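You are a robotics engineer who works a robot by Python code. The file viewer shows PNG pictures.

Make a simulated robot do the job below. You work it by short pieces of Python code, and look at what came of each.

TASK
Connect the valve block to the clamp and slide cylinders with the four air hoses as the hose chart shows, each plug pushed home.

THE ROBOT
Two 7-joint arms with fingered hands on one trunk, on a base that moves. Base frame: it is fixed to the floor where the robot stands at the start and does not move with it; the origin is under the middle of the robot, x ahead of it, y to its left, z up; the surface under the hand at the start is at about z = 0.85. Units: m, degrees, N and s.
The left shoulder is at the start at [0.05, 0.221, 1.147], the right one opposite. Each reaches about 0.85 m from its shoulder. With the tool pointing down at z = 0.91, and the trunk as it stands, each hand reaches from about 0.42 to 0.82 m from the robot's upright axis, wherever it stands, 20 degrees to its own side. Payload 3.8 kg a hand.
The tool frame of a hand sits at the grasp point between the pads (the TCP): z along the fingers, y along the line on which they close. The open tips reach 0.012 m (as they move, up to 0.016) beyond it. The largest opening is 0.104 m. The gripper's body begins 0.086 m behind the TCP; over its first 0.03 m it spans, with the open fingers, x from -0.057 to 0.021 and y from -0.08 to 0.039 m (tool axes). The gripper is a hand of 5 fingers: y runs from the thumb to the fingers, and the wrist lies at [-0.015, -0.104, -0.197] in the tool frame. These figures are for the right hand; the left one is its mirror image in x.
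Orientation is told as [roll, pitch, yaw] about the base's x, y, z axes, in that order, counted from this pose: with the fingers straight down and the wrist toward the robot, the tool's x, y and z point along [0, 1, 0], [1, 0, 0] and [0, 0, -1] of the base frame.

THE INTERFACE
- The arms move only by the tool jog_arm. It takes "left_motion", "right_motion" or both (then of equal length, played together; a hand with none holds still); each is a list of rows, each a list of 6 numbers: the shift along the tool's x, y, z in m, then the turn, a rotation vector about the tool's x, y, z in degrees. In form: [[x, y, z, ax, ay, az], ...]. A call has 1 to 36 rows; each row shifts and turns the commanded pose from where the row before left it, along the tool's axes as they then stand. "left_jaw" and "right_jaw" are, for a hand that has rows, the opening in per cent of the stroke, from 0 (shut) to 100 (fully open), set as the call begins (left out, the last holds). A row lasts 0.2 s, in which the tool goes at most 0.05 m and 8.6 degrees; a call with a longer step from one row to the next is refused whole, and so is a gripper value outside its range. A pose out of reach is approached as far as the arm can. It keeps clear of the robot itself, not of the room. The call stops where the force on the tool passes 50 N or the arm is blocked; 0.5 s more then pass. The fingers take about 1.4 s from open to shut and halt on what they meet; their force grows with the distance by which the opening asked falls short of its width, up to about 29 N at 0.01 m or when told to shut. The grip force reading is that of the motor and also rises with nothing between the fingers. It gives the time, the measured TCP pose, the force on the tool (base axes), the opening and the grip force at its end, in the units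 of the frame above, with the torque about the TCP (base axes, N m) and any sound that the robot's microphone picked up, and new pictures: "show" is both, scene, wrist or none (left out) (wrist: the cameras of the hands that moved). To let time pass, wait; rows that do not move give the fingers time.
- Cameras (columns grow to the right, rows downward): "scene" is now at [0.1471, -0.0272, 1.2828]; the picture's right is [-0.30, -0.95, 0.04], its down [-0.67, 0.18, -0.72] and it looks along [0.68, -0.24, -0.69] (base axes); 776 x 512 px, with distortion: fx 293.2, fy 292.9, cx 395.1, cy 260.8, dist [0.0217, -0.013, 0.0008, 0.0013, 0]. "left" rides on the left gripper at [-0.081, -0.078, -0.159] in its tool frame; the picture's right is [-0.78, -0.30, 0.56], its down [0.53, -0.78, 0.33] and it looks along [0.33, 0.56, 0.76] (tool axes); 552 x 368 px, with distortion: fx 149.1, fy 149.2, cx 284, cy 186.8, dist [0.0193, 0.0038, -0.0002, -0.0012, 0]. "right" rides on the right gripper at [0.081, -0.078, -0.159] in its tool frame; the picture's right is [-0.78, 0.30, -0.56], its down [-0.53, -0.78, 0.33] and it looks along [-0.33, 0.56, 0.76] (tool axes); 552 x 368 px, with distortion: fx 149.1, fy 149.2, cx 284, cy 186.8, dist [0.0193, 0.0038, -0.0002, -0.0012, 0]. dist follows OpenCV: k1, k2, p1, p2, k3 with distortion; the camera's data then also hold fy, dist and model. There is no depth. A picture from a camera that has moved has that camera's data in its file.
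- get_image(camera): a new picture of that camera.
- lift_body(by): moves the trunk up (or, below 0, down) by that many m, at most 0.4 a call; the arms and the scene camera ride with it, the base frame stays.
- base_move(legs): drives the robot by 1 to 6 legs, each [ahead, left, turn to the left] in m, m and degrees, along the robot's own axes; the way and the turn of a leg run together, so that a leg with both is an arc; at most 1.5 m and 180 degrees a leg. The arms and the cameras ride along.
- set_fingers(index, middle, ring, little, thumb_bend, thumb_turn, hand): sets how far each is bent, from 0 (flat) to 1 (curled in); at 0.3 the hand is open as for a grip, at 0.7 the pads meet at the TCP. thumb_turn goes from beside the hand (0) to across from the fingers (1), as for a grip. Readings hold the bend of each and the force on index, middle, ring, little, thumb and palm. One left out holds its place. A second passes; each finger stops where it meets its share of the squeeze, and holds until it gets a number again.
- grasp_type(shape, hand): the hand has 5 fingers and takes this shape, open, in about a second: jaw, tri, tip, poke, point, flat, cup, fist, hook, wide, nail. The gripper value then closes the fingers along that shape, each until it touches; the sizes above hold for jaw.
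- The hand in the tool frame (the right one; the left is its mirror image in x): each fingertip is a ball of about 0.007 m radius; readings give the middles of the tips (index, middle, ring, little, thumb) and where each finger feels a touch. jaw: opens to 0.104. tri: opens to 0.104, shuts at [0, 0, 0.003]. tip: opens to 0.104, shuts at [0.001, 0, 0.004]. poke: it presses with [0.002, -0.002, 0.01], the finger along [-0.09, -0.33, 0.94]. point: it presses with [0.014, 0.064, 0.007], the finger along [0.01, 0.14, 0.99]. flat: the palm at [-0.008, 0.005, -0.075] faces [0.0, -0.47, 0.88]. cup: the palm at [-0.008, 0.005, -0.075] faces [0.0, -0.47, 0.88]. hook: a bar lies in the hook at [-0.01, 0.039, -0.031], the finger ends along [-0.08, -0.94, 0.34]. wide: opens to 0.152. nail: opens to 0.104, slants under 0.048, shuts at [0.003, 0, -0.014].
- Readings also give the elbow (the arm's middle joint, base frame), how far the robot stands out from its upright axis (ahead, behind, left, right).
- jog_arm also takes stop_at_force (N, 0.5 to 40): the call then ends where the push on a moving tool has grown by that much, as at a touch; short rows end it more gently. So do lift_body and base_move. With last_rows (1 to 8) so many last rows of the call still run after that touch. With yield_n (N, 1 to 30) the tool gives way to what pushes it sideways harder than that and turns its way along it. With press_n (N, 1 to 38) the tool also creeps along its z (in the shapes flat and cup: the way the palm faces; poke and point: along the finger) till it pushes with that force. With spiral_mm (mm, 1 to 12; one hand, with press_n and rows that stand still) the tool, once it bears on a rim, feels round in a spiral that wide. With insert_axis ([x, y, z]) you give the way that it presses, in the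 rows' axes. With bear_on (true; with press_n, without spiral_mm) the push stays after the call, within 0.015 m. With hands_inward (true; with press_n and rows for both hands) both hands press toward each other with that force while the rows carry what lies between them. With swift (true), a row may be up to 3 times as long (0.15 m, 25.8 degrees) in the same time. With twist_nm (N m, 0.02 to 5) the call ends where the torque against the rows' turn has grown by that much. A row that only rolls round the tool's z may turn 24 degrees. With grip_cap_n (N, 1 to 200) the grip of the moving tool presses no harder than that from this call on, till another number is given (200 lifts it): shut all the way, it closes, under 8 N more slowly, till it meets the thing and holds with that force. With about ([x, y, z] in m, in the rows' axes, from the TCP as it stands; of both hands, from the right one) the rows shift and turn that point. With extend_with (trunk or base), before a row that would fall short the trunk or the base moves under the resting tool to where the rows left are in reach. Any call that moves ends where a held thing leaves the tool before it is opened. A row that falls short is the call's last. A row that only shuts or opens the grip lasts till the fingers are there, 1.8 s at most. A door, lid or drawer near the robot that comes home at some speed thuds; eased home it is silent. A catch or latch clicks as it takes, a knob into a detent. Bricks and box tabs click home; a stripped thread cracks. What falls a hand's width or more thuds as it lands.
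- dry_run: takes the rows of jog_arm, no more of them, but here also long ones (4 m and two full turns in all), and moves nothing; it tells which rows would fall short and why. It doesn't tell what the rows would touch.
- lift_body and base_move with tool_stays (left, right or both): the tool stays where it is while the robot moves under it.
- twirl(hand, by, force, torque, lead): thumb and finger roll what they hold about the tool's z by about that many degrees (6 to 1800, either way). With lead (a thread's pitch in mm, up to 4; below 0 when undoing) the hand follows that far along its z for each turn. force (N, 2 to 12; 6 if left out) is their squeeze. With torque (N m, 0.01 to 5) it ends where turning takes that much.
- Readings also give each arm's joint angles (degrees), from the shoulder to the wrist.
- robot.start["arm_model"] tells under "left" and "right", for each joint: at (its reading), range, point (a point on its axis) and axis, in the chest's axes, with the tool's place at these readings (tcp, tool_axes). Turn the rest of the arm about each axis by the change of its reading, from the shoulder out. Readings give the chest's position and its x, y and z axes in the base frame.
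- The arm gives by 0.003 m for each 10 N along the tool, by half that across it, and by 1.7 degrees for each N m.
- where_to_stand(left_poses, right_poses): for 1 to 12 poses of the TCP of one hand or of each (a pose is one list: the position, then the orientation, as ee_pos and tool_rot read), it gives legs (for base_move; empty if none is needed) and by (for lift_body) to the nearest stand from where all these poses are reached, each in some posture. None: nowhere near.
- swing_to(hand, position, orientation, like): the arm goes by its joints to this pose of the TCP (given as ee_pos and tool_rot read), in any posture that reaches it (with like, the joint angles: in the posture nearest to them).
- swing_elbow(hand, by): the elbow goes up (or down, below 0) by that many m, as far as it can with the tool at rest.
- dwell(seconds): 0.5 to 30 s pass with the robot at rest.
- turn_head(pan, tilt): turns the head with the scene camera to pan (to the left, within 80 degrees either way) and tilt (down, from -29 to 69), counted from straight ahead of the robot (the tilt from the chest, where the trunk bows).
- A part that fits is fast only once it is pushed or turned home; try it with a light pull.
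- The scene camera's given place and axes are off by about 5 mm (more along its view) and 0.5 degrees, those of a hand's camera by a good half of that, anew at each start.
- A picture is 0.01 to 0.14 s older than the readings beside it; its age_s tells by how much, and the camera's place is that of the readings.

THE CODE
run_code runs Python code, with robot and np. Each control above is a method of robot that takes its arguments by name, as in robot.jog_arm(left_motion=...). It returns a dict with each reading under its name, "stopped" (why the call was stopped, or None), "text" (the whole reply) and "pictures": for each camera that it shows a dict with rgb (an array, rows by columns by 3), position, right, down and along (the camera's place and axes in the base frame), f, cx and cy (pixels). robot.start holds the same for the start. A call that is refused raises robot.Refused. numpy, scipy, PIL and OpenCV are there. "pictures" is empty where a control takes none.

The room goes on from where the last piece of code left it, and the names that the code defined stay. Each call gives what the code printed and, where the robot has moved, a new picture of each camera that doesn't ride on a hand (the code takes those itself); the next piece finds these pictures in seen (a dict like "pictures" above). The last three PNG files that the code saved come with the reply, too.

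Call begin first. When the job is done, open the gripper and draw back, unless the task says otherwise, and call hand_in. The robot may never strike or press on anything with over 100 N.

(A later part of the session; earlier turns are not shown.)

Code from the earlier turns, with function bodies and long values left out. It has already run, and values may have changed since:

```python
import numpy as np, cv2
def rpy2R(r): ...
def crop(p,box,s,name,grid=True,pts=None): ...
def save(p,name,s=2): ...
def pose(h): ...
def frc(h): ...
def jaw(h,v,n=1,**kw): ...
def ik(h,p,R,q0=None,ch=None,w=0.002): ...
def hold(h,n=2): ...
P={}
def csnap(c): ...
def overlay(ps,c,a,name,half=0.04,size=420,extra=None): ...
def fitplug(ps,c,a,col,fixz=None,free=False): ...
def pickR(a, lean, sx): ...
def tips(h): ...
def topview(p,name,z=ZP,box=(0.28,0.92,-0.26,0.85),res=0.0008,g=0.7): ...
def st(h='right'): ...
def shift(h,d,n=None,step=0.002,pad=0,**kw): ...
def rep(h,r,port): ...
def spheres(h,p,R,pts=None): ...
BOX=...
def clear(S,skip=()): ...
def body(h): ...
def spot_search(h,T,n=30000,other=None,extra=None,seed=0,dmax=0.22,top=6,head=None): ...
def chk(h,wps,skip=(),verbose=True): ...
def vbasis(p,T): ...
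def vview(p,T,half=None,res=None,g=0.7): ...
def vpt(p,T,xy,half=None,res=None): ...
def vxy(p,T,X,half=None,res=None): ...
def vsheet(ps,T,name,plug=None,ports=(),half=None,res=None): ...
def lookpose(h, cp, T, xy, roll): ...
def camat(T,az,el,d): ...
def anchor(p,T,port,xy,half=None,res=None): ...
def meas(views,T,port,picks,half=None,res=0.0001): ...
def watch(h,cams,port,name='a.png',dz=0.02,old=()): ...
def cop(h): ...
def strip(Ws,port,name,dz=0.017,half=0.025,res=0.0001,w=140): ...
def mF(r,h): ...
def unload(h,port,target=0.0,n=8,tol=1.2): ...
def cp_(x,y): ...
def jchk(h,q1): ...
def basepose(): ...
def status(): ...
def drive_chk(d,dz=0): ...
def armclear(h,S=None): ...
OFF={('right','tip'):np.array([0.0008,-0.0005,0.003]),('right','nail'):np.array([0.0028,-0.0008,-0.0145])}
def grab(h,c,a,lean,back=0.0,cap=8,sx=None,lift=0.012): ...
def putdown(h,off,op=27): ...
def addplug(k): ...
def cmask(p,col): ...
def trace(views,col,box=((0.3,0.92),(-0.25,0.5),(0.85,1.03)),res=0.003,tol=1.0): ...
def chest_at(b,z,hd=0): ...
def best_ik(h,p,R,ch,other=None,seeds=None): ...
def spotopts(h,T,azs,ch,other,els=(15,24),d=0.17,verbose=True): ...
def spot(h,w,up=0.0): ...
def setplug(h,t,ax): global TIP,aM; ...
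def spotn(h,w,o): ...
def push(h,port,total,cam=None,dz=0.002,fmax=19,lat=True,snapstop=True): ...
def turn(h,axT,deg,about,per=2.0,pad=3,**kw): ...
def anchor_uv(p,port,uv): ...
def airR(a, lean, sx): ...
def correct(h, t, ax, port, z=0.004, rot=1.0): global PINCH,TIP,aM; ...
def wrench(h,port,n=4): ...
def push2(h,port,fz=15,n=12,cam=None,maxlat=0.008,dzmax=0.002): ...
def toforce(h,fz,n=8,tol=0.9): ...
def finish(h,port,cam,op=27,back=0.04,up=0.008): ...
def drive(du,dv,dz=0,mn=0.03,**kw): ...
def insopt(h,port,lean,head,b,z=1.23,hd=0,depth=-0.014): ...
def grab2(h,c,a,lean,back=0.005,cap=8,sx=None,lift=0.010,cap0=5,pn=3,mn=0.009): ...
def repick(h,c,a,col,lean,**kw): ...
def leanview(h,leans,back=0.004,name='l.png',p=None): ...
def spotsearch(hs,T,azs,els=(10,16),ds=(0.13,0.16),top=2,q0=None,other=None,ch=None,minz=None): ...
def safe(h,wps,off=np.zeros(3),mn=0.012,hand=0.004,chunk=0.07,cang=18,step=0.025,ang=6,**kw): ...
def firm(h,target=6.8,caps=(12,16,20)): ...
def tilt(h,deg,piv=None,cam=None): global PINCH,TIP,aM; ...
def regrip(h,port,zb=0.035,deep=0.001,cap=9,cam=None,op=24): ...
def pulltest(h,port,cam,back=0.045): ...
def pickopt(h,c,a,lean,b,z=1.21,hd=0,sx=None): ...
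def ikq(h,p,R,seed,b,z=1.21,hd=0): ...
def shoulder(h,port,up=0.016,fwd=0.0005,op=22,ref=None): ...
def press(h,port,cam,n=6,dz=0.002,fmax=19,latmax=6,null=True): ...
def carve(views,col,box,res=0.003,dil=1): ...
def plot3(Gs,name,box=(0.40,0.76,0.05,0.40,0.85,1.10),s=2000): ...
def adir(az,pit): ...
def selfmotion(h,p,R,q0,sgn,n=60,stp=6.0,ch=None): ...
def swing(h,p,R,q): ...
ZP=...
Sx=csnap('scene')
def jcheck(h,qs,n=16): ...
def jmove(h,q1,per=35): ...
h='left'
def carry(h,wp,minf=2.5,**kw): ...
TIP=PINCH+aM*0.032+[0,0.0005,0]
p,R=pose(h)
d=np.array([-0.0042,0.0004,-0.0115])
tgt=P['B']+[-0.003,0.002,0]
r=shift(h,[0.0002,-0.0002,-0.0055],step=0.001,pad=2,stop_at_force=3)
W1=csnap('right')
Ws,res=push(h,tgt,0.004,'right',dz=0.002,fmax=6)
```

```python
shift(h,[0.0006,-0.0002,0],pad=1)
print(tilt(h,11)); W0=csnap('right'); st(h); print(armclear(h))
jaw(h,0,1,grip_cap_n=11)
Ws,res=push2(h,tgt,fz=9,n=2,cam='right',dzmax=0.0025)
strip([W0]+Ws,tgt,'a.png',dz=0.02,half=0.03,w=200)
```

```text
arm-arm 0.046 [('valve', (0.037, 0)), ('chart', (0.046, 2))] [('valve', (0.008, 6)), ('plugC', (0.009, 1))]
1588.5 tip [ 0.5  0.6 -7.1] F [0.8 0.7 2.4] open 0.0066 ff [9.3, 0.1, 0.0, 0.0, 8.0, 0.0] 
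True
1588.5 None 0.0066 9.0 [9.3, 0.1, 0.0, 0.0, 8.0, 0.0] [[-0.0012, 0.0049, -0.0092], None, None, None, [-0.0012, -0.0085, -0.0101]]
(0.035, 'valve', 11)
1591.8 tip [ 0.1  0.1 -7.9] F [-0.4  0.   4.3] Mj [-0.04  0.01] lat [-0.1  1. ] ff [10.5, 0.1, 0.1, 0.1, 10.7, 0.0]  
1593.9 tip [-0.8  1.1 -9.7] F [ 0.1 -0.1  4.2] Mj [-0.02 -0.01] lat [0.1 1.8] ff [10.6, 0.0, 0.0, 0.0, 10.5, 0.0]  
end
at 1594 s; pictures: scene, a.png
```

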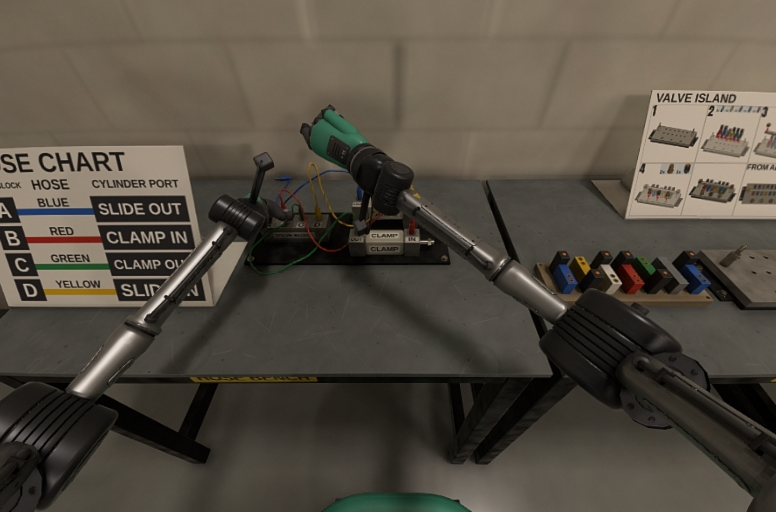

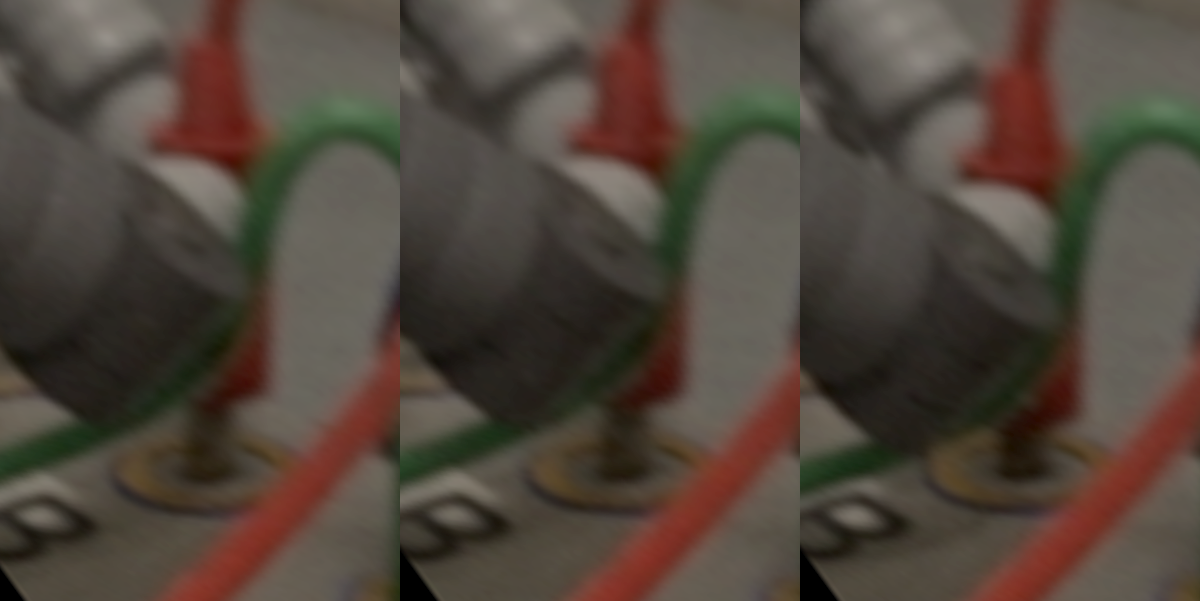

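```python
Ws,res=push2(h,tgt,fz=9,n=1,cam='right',dzmax=0.0025); st(h)
W=[Ws[0],csnap('left')]
strip(W,tgt,'a.png',dz=0.02,half=0.035,w=300)
print(np.round((tips(h)[[0,4]]-tgt)*1000,1))
```

```text
1596.6 tip [  0.6   1.1 -10.3] F [-0.3  0.2  6.2] Mj [-0.03 -0.  ] lat [0. 0.] ff [11.1, 0.1, 0.0, 0.1, 11.1, 0.0]  
end
1596.6 None 0.0065 10.6 [11.1, 0.1, 0.0, 0.1, 11.1, 0.0] [[-0.0032, 0.0058, -0.0089], None, None, None, [-0.002, -0.008, -0.0088]]
[[ 7.   9.9 24.7]
 [-7.  -7.8 25.3]]
at 1597 s; pictures: scene, a.png
```

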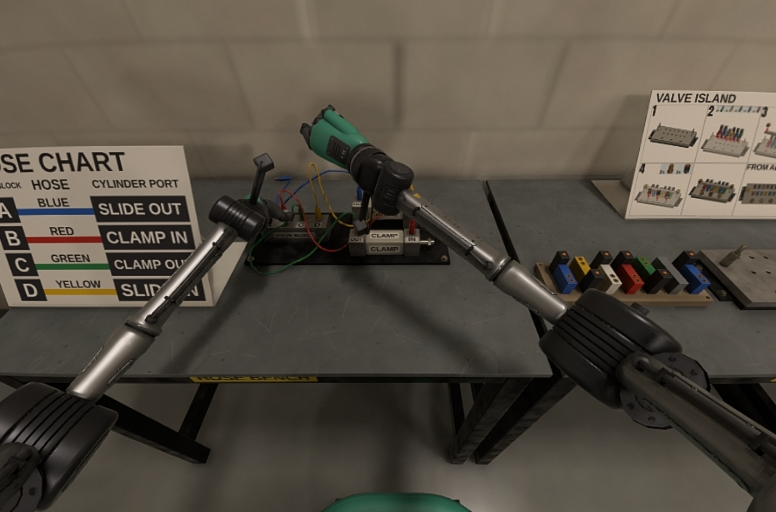

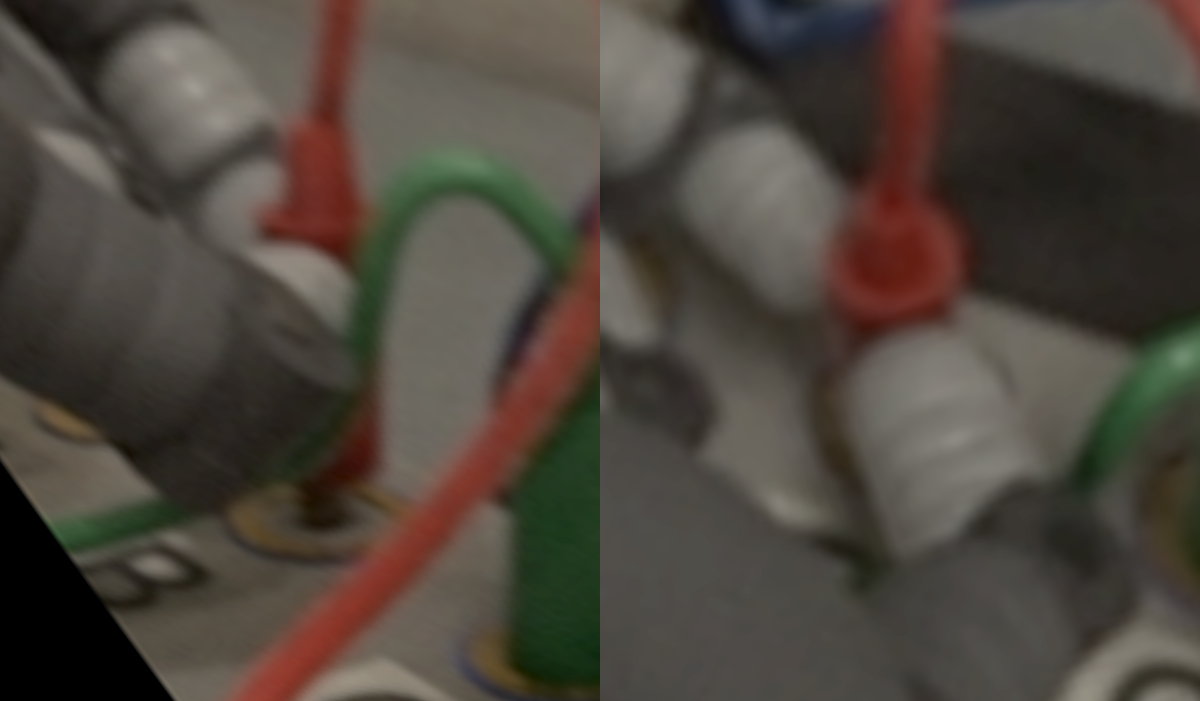

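```python
shift(h,[0,0,0.002],pad=1)
ref=shoulder(h,tgt,up=0.0165,fwd=0.0038,op=18)
W=[csnap('right'),csnap('left')]
strip(W,tgt,'a.png',dz=0.025,half=0.035,w=250)
```

```text
ref [ 0.4  0.9 25. ]
move [ 3.9 -2.5 16.3]
1604.5 None 0.0015 7.4 [5.7, 0.0, 0.0, 0.0, 5.7, 0.0] [[0.0005, 0.0007, -0.0126], None, None, None, [0.0011, -0.0053, -0.0146]]
[ 1.5 -2.8  1.8] [ 1.6 -2.6 39.5]
at 1605 s; pictures: scene, a.png
```

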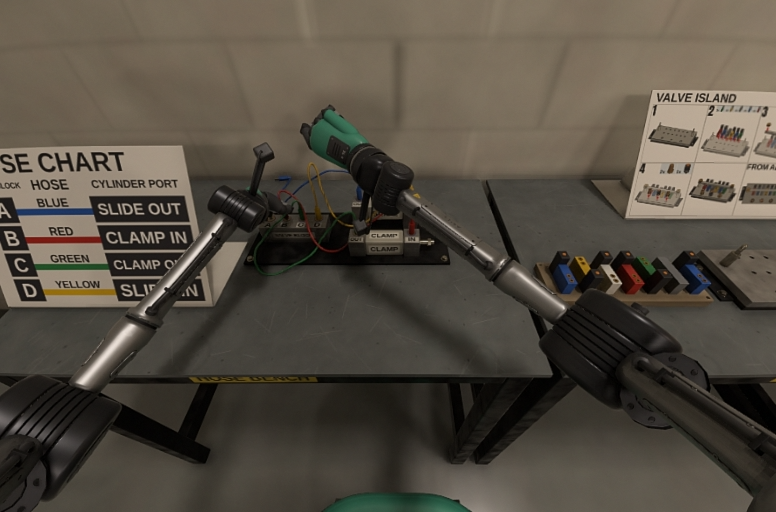

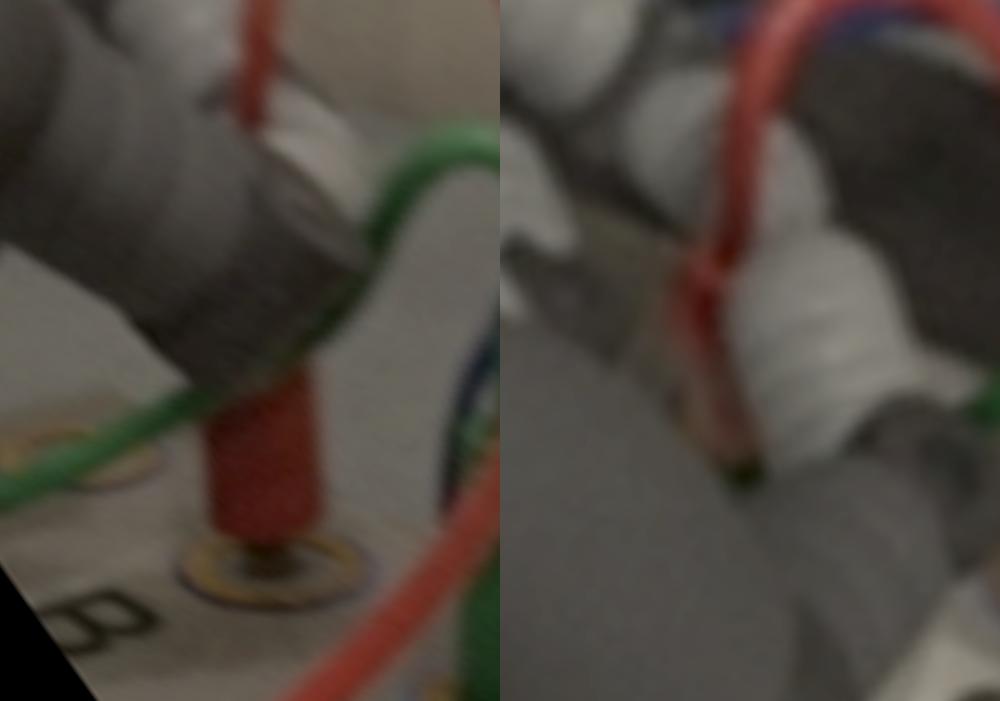

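```python
jaw(h,17); hold(h,1); W0=[csnap('right'),csnap('left')]
p,R=pose(h); hd=R[:,2]*[1,1,0]; hd/=np.linalg.norm(hd)
shift(h,-hd*0.003+[0.0003,0.0005,0.001],pad=2); W1=[csnap('right'),csnap('left')]
strip(W0+W1,tgt,'a.png',dz=0.025,half=0.035,w=180)
```

```text
at 1607 s; pictures: scene, a.png
```

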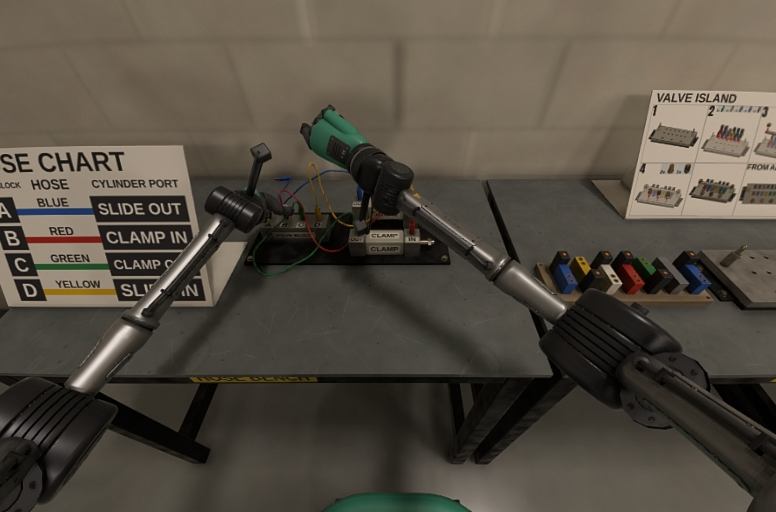

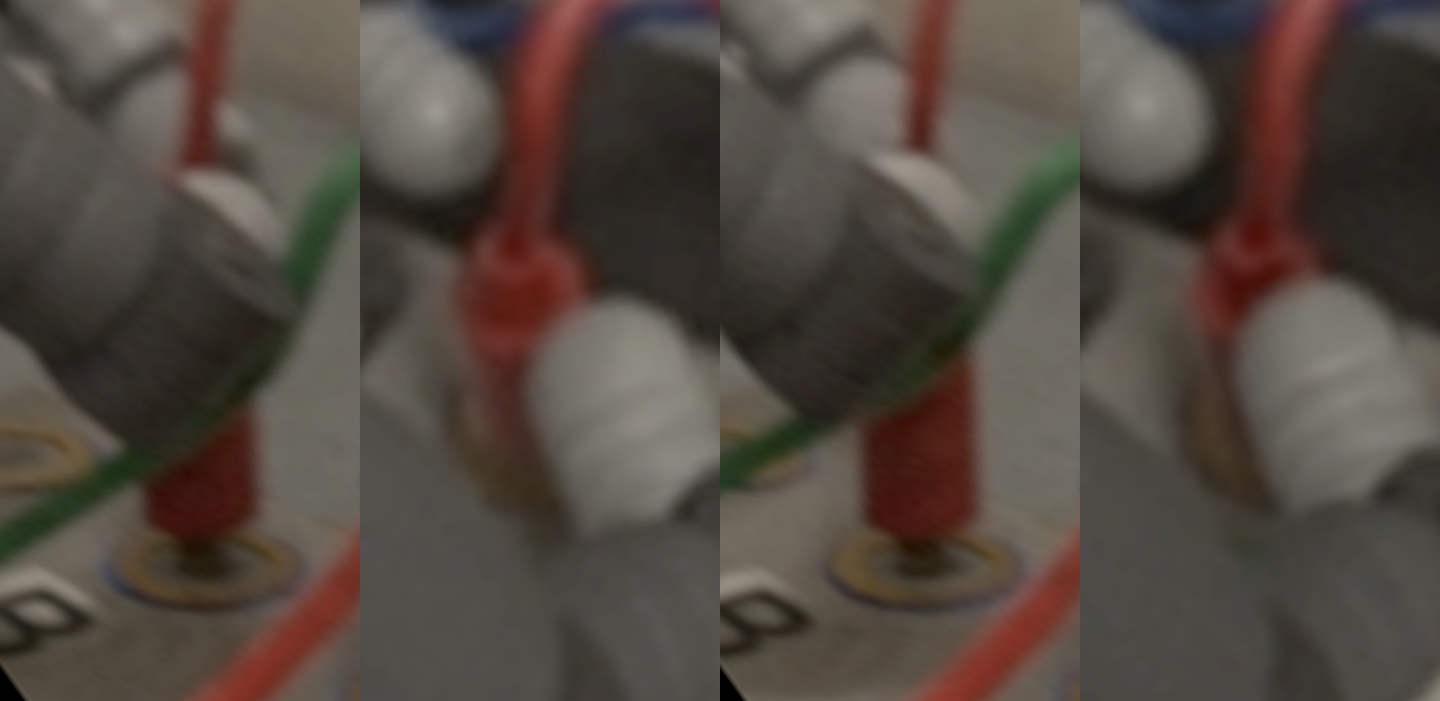

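```python
shift(h,hd*0.0003+[-0.0004,-0.0006,0],pad=1)
jaw(h,0,4,grip_cap_n=8); st(h); print(np.round(frc(h),1),np.round((tips(h)[[0,4]].mean(0)-tgt)*1000,1))
strip([csnap('right'),csnap('left')],tgt,'a.png',dz=0.025,half=0.035,w=250)
```

```text
1609.9 None 0.0027 7.9 [10.0, 0.0, 0.0, 0.1, 9.6, 0.1] [[0.0013, 0.0029, -0.0061], None, None, None, [0.0007, -0.01, -0.0061]]
[-0.9  1.6  2.2] [ 1.3 -0.4 39.6]
at 1610 s; pictures: scene, a.png
```

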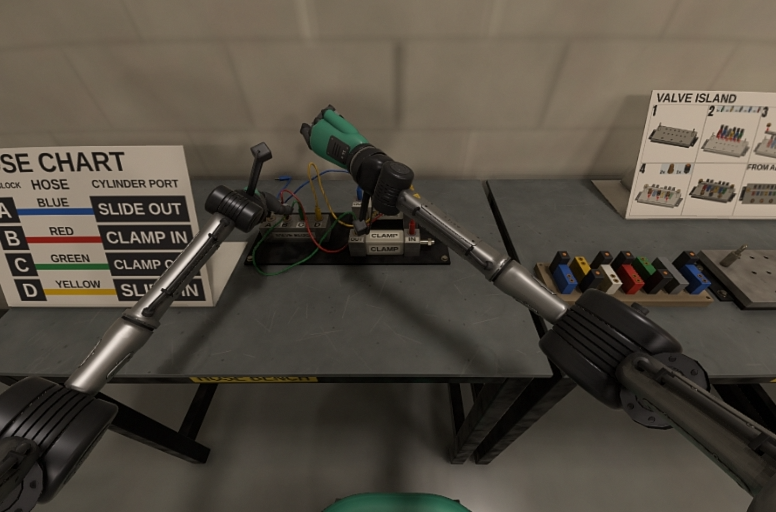

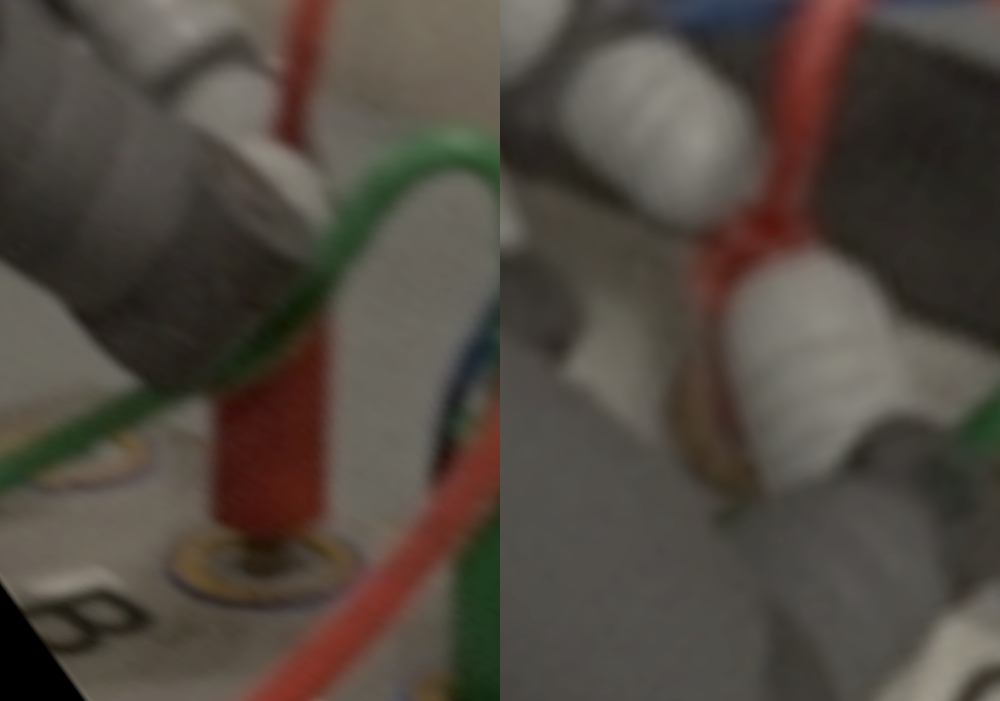

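```python
shift(h,hd*0.0008,pad=1)
Ws,res=press(h,tgt,'right',n=7,dz=0.0025)
strip(Ws,tgt,'a.png',dz=0.022,half=0.032,w=110)
```

```text
1612.1 F [-1.1  0.   4.5] Mj [-0.05 -0.07] open 0.0025 ff [9.9, 0.0, 0.0, 0.0, 10.5, 0.1] balls [ 2.2 -3.7 39.6] 
1613.8 F [0.  0.7 4.1] Mj [-0.04 -0.01] open 0.0026 ff [10.1, 0.0, 0.1, 0.1, 10.2, 0.0] balls [ 0.9 -0.7 36.2] 
1615.5 F [-0.4  0.2  7.4] Mj [-0.01 -0.03] open 0.0026 ff [11.7, 0.0, 0.0, 0.0, 11.5, 0.0] balls [ 0.9 -0.7 36. ] 
1617.2 F [0.2 0.5 9.7] Mj [-0.03 -0.01] open 0.0029 ff [13.1, 0.0, 0.0, 0.0, 12.4, 0.0] balls [ 2.1 -2.1 36.2] 
1618.9 F [-0.1  0.3 11.4] Mj [-0.05 -0.07] open 0.003 ff [14.4, 0.0, 0.1, 0.1, 13.1, 0.0] balls [ 1.7 -1.4 34.2] 
1620.6 F [-0.3  0.1 12.2] Mj [-0.04 -0.03] open 0.0032 ff [15.0, 0.1, 0.1, 0.0, 13.2, 0.0] balls [ 1.3 -1.4 35.2] 
1622.1 F [0.1 0.5 9.6] Mj [-0.02  0.03] open 0.0031 ff [14.5, 0.0, 0.1, 0.0, 12.3, 0.1] balls [ 0.4 -1.1 31.2] SNAP
snap
at 1622 s; pictures: scene, a.png
```

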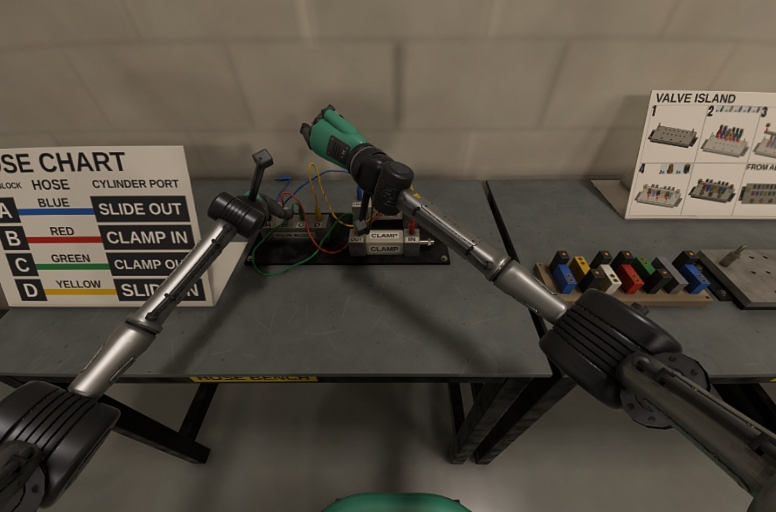

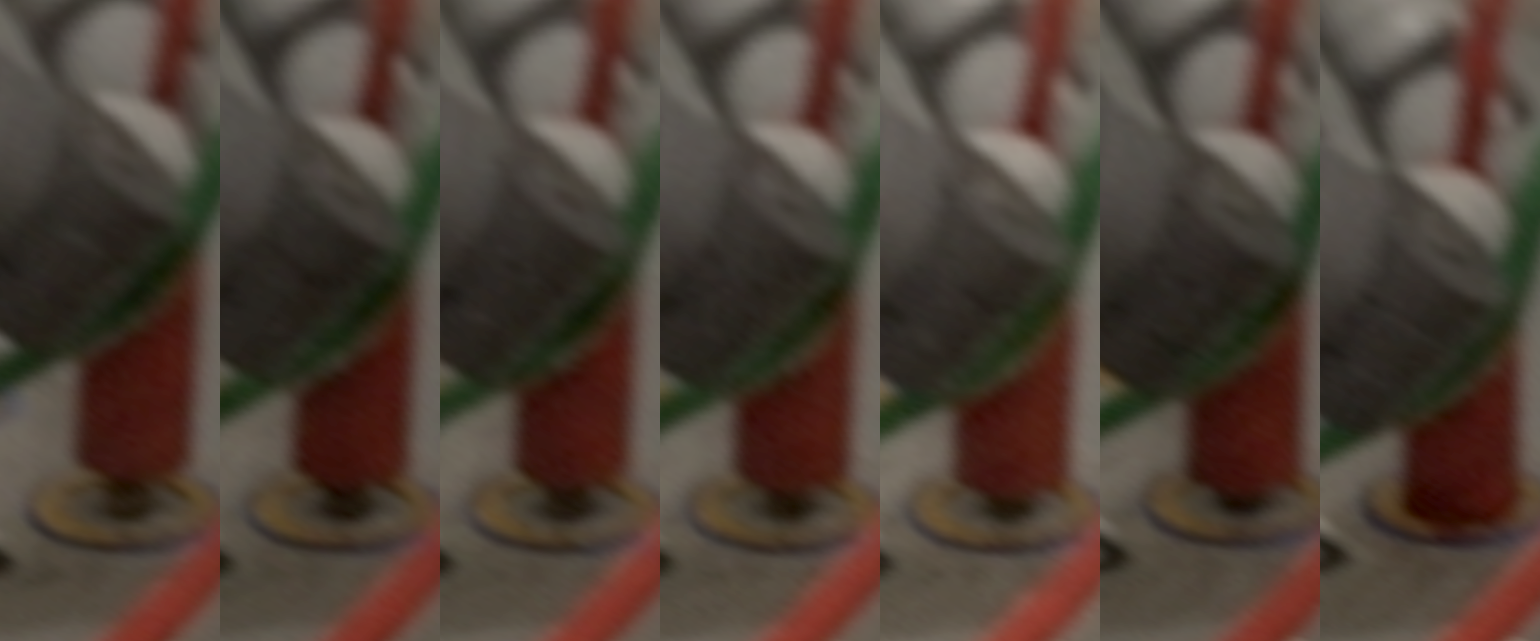

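```python
Ws=pulltest(h,tgt+[0.0005,0.0008,0.002],'right',back=0.04); addplug('B')
strip(Ws,tgt,'a.png',dz=0.022,half=0.032,w=200); print(armclear(h))
S=csnap('scene'); crop(S,(190,130,450,330),4,'b.png')
```

```text
toforce 1.0 [-0.1 -0.1  2.5] 0.0027
1630.6 None 0.0068 9.0 [8.1, 0.0, 0.0, 0.1, 8.5, 0.1] [[-0.0011, 0.0035, -0.0088], None, None, None, [-0.0019, -0.0085, -0.0111]]
toforce -3.0 [-1.2  0.6 -2.5] 0.006
toforce 1.0 [-0.  -0.2  1.2] 0.0065
1643.2 tip [-23.3  15.   20. ] F [ 0.4 -0.   0.8] open 0.0254 ff [0.0, 0.0, 0.0, 0.0, 0.1, 0.0] 
(0.026, 'chart', 12)
at 1643 s; pictures: scene, a.png, b.png
```

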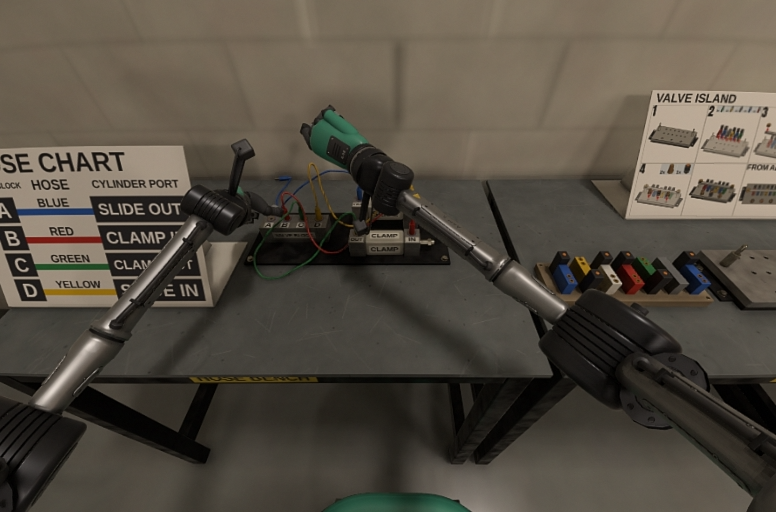

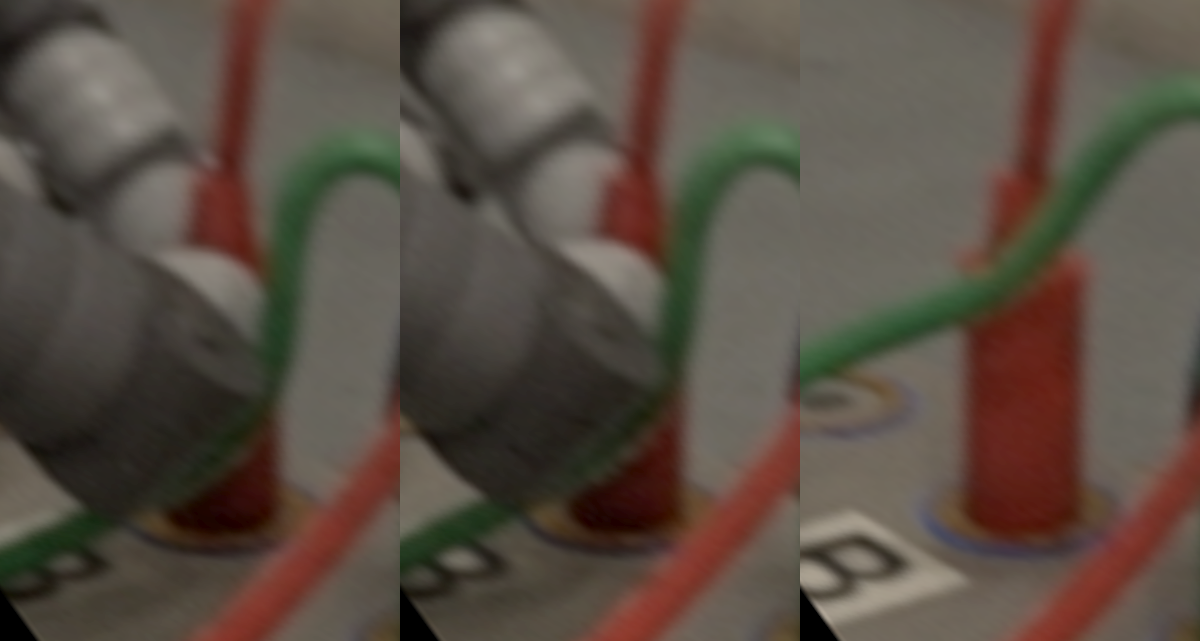

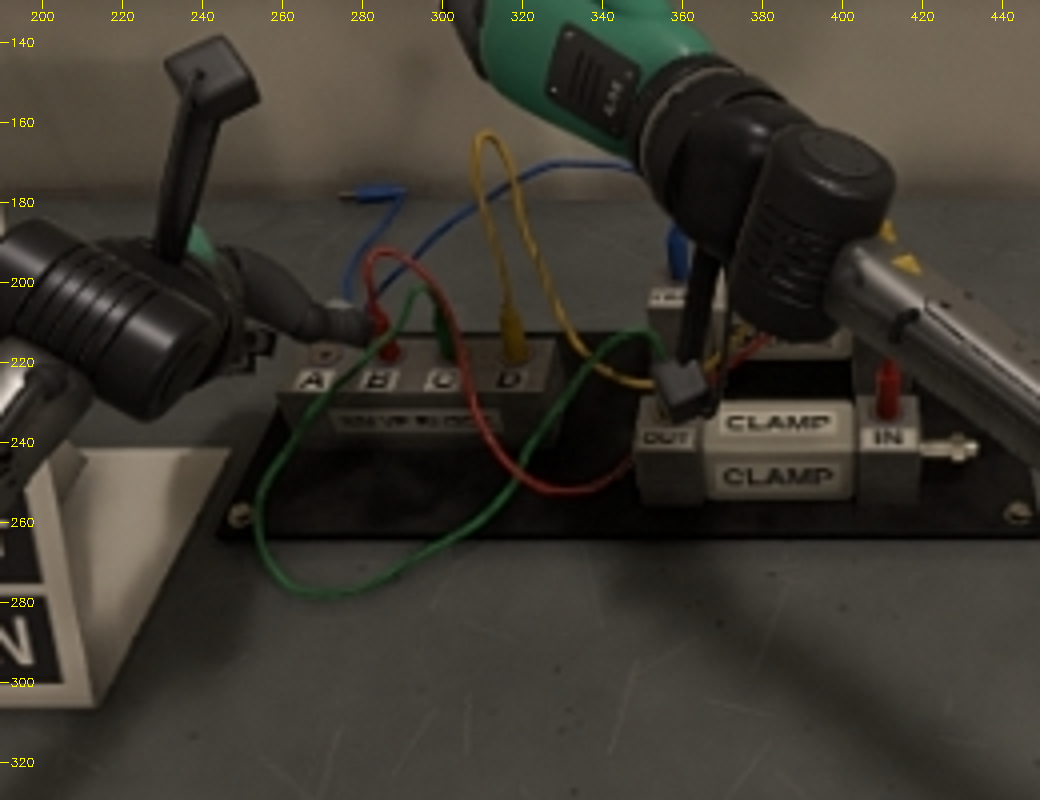

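```python
safe('right',[(pose('right')[0]+[0,-0.03,0.06],None),([0.60,-0.06,1.20],None)],mn=0.015,chunk=0.1,step=0.03)
p,R=pose(h)
chk(h,[(p+[0.0,-0.005,0.05],None),([0.62,0.26,1.09],rpy2R([-35,0,45]))])
safe(h,[(p+[0.0,-0.005,0.05],None),([0.62,0.26,1.09],rpy2R([-35,0,45]))],mn=0.012,step=0.02); hold(h)
La=csnap(h); Sa=csnap('scene'); save(La,'a.png',2); crop(Sa,(190,130,450,330),4,'b.png'); status()
```

```text
right p [ 0.6005 -0.0623  1.2015] [-83.9 -22.7  90.6] q [68.1, 50.1, -61.4, 107.8, -1.5, -14.4, 7.0] clr (0.211, 'other', 15) 0.257 ff [0.0, 0.1, 0.1, 0.0, 0.0, 0.0]
chk [('chart', (0.015, 11)), ('plugB', (0.029, 0)), ('plugC', (0.048, 0))] arm-arm 0.211 ikerr 0.0 q [ 54.  35. -26.  96.  26. -83.  81.] | every row is in reach
left p [0.6193 0.2598 1.0898] [-34.9   0.2  44.9] q [53.8, 35.1, -26.2, 95.7, 26.3, -83.5, 80.5] clr (0.041, 'chart', 11) 0.21 ff [0.0, 0.0, 0.0, 0.0, 0.0, 0.0]
base (array([-0.0346,  0.0206]), -1.1000000000000014) chest [-0.0426  0.0226  1.2158] [-0.286, 0.171]
left [0.6195 0.2588 1.0894] [-35.   0.  45.] [53.7, 35.1, -26.1, 95.9, 26.2, -83.5, 80.6] [('chart', (0.033, 8)), ('plugC', (0.141, 0)), ('plugB', (0.141, 0))]
right [ 0.6004 -0.0608  1.2009] [-84. -23.  91.] [68.0, 50.0, -61.4, 107.9, -1.6, -14.6, 7.0] [('other', (0.211, 15)), ('plugCI', (0.22, 15)), ('table', (0.229, 15))]
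arm-arm 0.209
at 1650 s; pictures: scene, a.png, b.png
```

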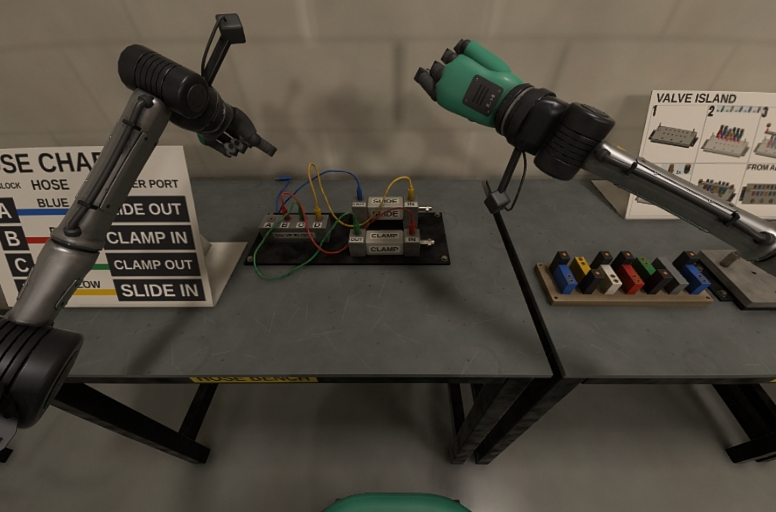

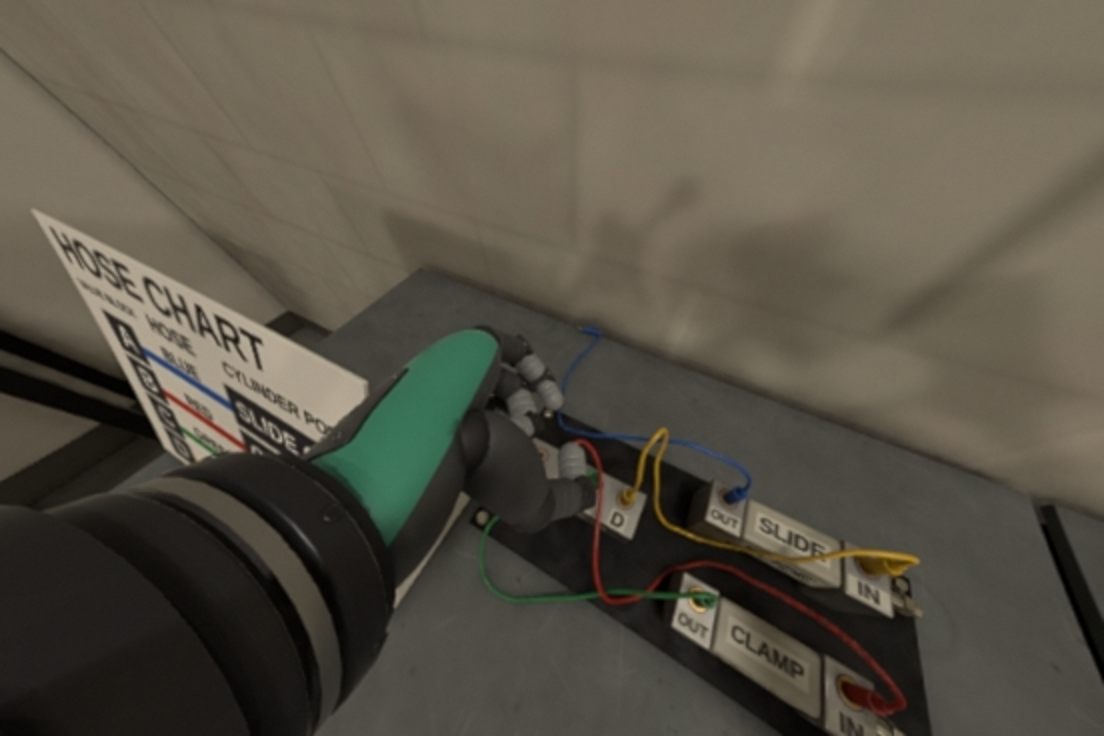

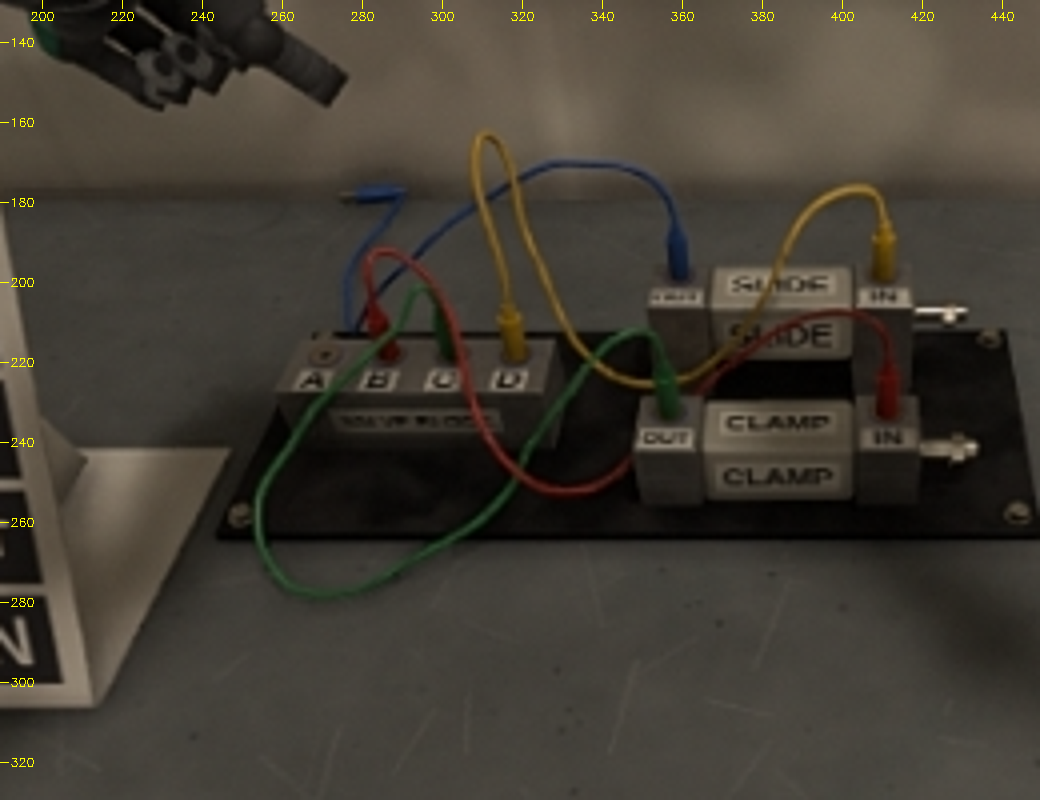

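```python
topview(Sa,'a.png',z=0.854,box=(0.68,0.95,0.22,0.52),res=0.0005)
cB,aB,_=fitplug([Sa,La],np.array([0.9,0.365,ZP]),np.array([-0.2,1,0]),'blue',fixz=ZP); print(cB,aB); overlay([Sa,La],cB,aB,'o.png')
Gs=[(carve([Sa,La,Sx],c_,(0.5,0.93,0.0,0.42,0.85,1.1),res=0.004,dil=1),k_) for c_,k_ in [('blue',(60,90,255)),('yellow',(230,200,0))]]
Gs.append((carve([Sa,La],'red',(0.5,0.7,0.05,0.32,0.85,1.1),res=0.004,dil=0),(255,40,40)))
plot3(Gs,'b.png',box=(0.5,0.95,0.0,0.45,0.85,1.12),s=1700)
```

```text
[0.9125 0.3663 0.8563] [0.0216 0.9998 0.    ]
at 1650 s; pictures: a.png, o.png, b.png
```

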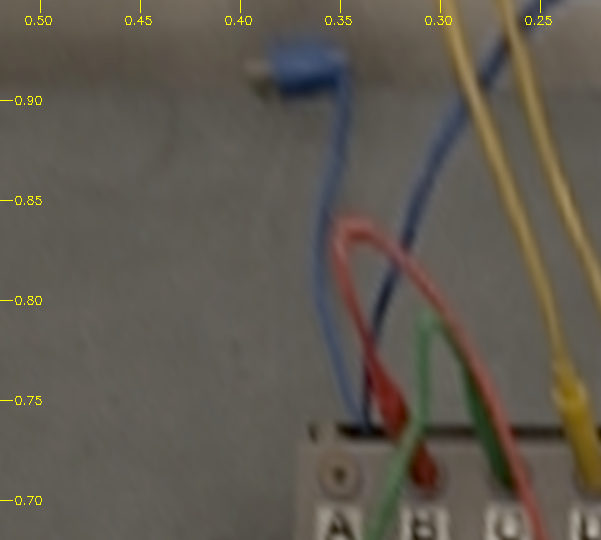

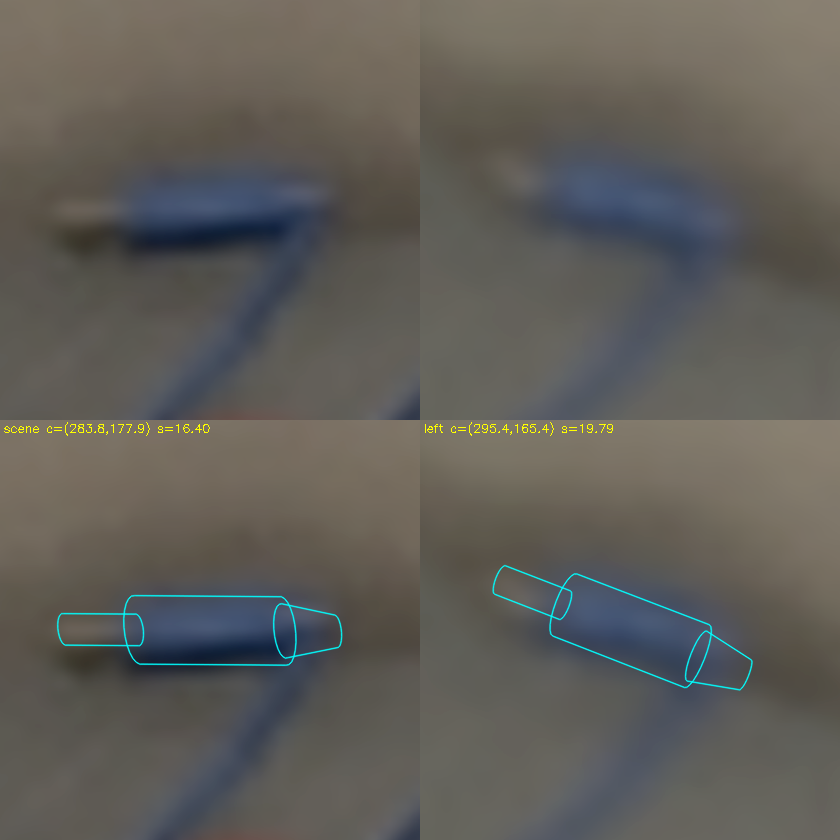

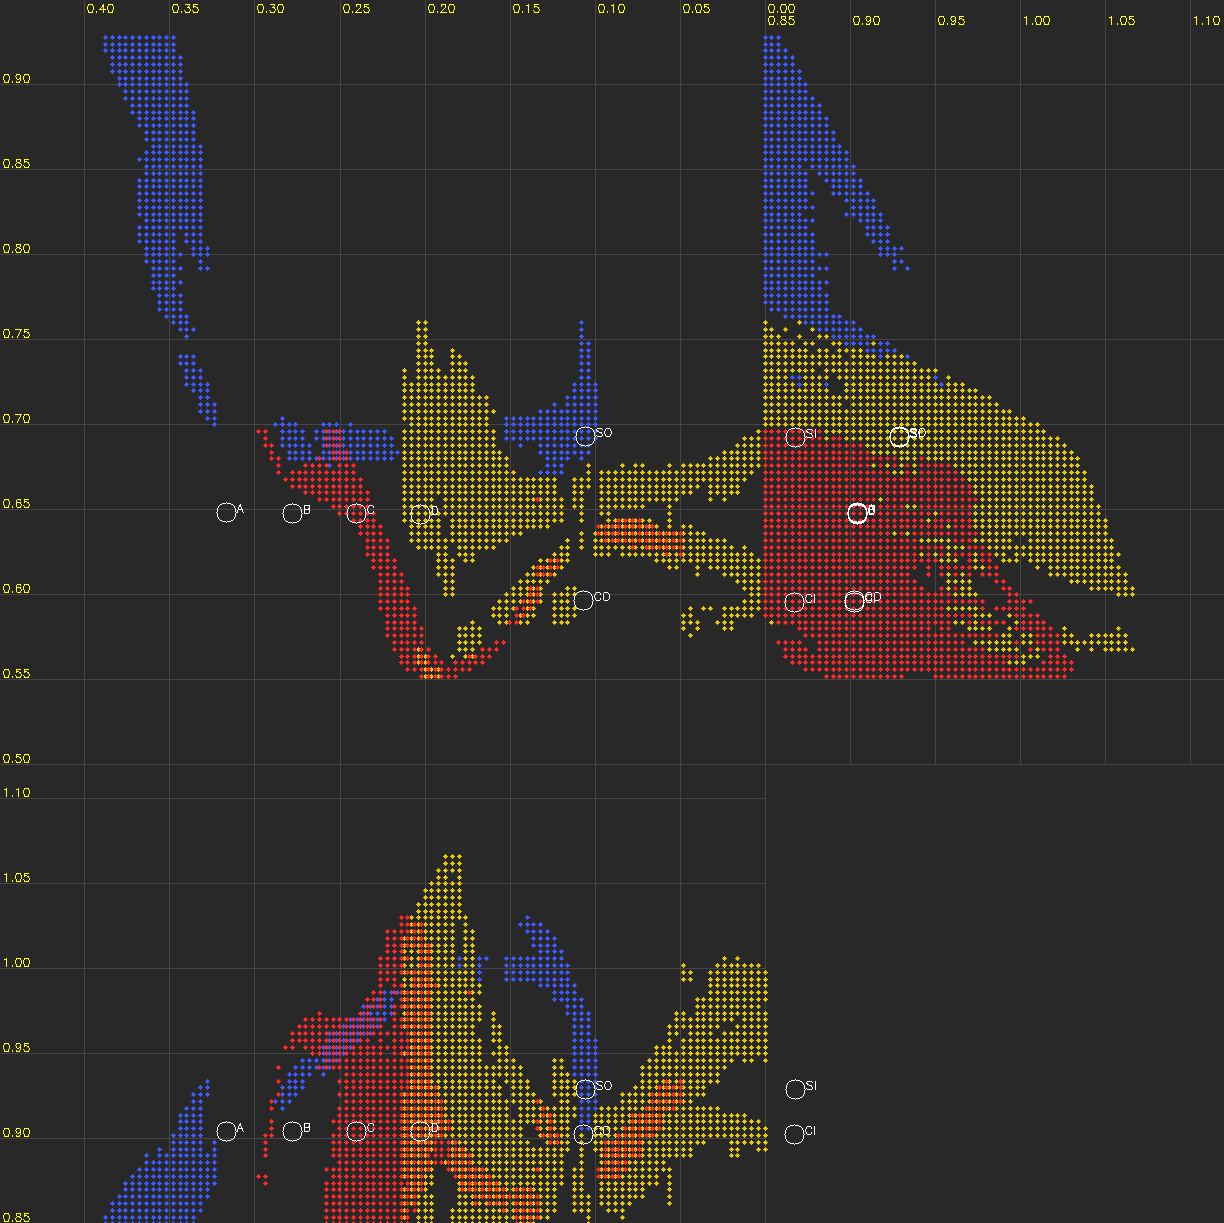

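```python
ARCH={'archB':([0.68,0.1,0.95],[0.71,0.24,1.01]),'archG':([0.56,0.1,0.92],[0.61,0.17,0.975]),'archR':([0.585,-0.025,0.92],[0.62,0.05,0.965]),'archY':([0.62,-0.03,0.95],[0.7,0.08,1.01]),'archY2':([0.635,0.16,0.95],[0.68,0.21,1.05]),'archR2':([0.62,0.23,0.93],[0.675,0.285,0.98])}
def bestpost(h,p,R,ch,seeds):
    best=None
    for s_ in seeds:
        q,e1,e2,pts=ik(h,p,R,s_,ch)
        if e1>0.001 or e2>0.5: continue
        S=spheres(h,p,R,pts); S=S[2:] 
        cl=clear(S); cl['table']=clear(S[9:])['table']
        k,v=min(cl.items(),key=lambda kv:kv[1][0]); 
        if best is None or v[0]>best[0]: best=(v[0],k,v[1]+2,np.round(q).astype(int).tolist())
    return best
BOX.update(ARCH); offL=OFF[('left','nail')]
sds=[[50,0,-20,50,0,-60,30],[60,-15,10,50,-30,-60,60],[55,10,-60,50,30,-60,0]]
try:
  for b,z in [((0.095,0.125),1.17)]:
    ch_=chest_at(b,z,0)
    for az in (60,90,120,150):
        for u_ in (0.74,0.79,0.84):
            out=[]
            for v_ in (0.38,0.43,0.48,0.53):
                R_=pickR(adir(az,0),37,1); r_=bestpost('left',np.array([u_,v_,ZP])-R_@offL,R_,ch_,sds)
                out.append('   --   ' if r_ is None else f'{r_[0]:.3f} {r_[1]}{r_[2]} q4={r_[3][3]}')
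            print(az,u_,' | '.join(out))
finally:
    for k in ARCH: BOX.pop(k)
```

```text
60 0.74 -0.032 chart19 q4=87 | -0.033 chart19 q4=86 | -0.037 chart14 q4=84 | -0.027 chart19 q4=80
60 0.79 -0.027 archR215 q4=72 | -0.019 chart19 q4=71 | -0.017 chart19 q4=68 | -0.018 chart19 q4=63
60 0.84 -0.014 archR215 q4=51 | -0.016 chart18 q4=49 | -0.020 chart18 q4=46 | -0.023 chart18 q4=38
90 0.74 -0.022 archR214 q4=76 | -0.027 archR215 q4=77 | -0.015 chart19 q4=77 | -0.021 chart19 q4=75
90 0.79 -0.020 archR214 q4=57 | -0.007 chart18 q4=58 | -0.024 chart18 q4=58 | -0.027 chart18 q4=55
90 0.84 -0.003 archB14 q4=18 | 0.003 chart17 q4=24 | -0.012 chart17 q4=22 |    --   
120 0.74 -0.049 archB14 q4=48 | -0.013 archR214 q4=52 | -0.003 chart18 q4=53 | -0.017 chart18 q4=52
120 0.79    --    |    --    |    --    |    --   
120 0.84    --    |    --    |    --    |    --   
150 0.74    --    |    --    |    --    |    --   
150 0.79    --    |    --    |    --    |    --   
150 0.84    --    |    --    |    --    |    --
at 1650 s; pictures: none, as the robot has not moved
```

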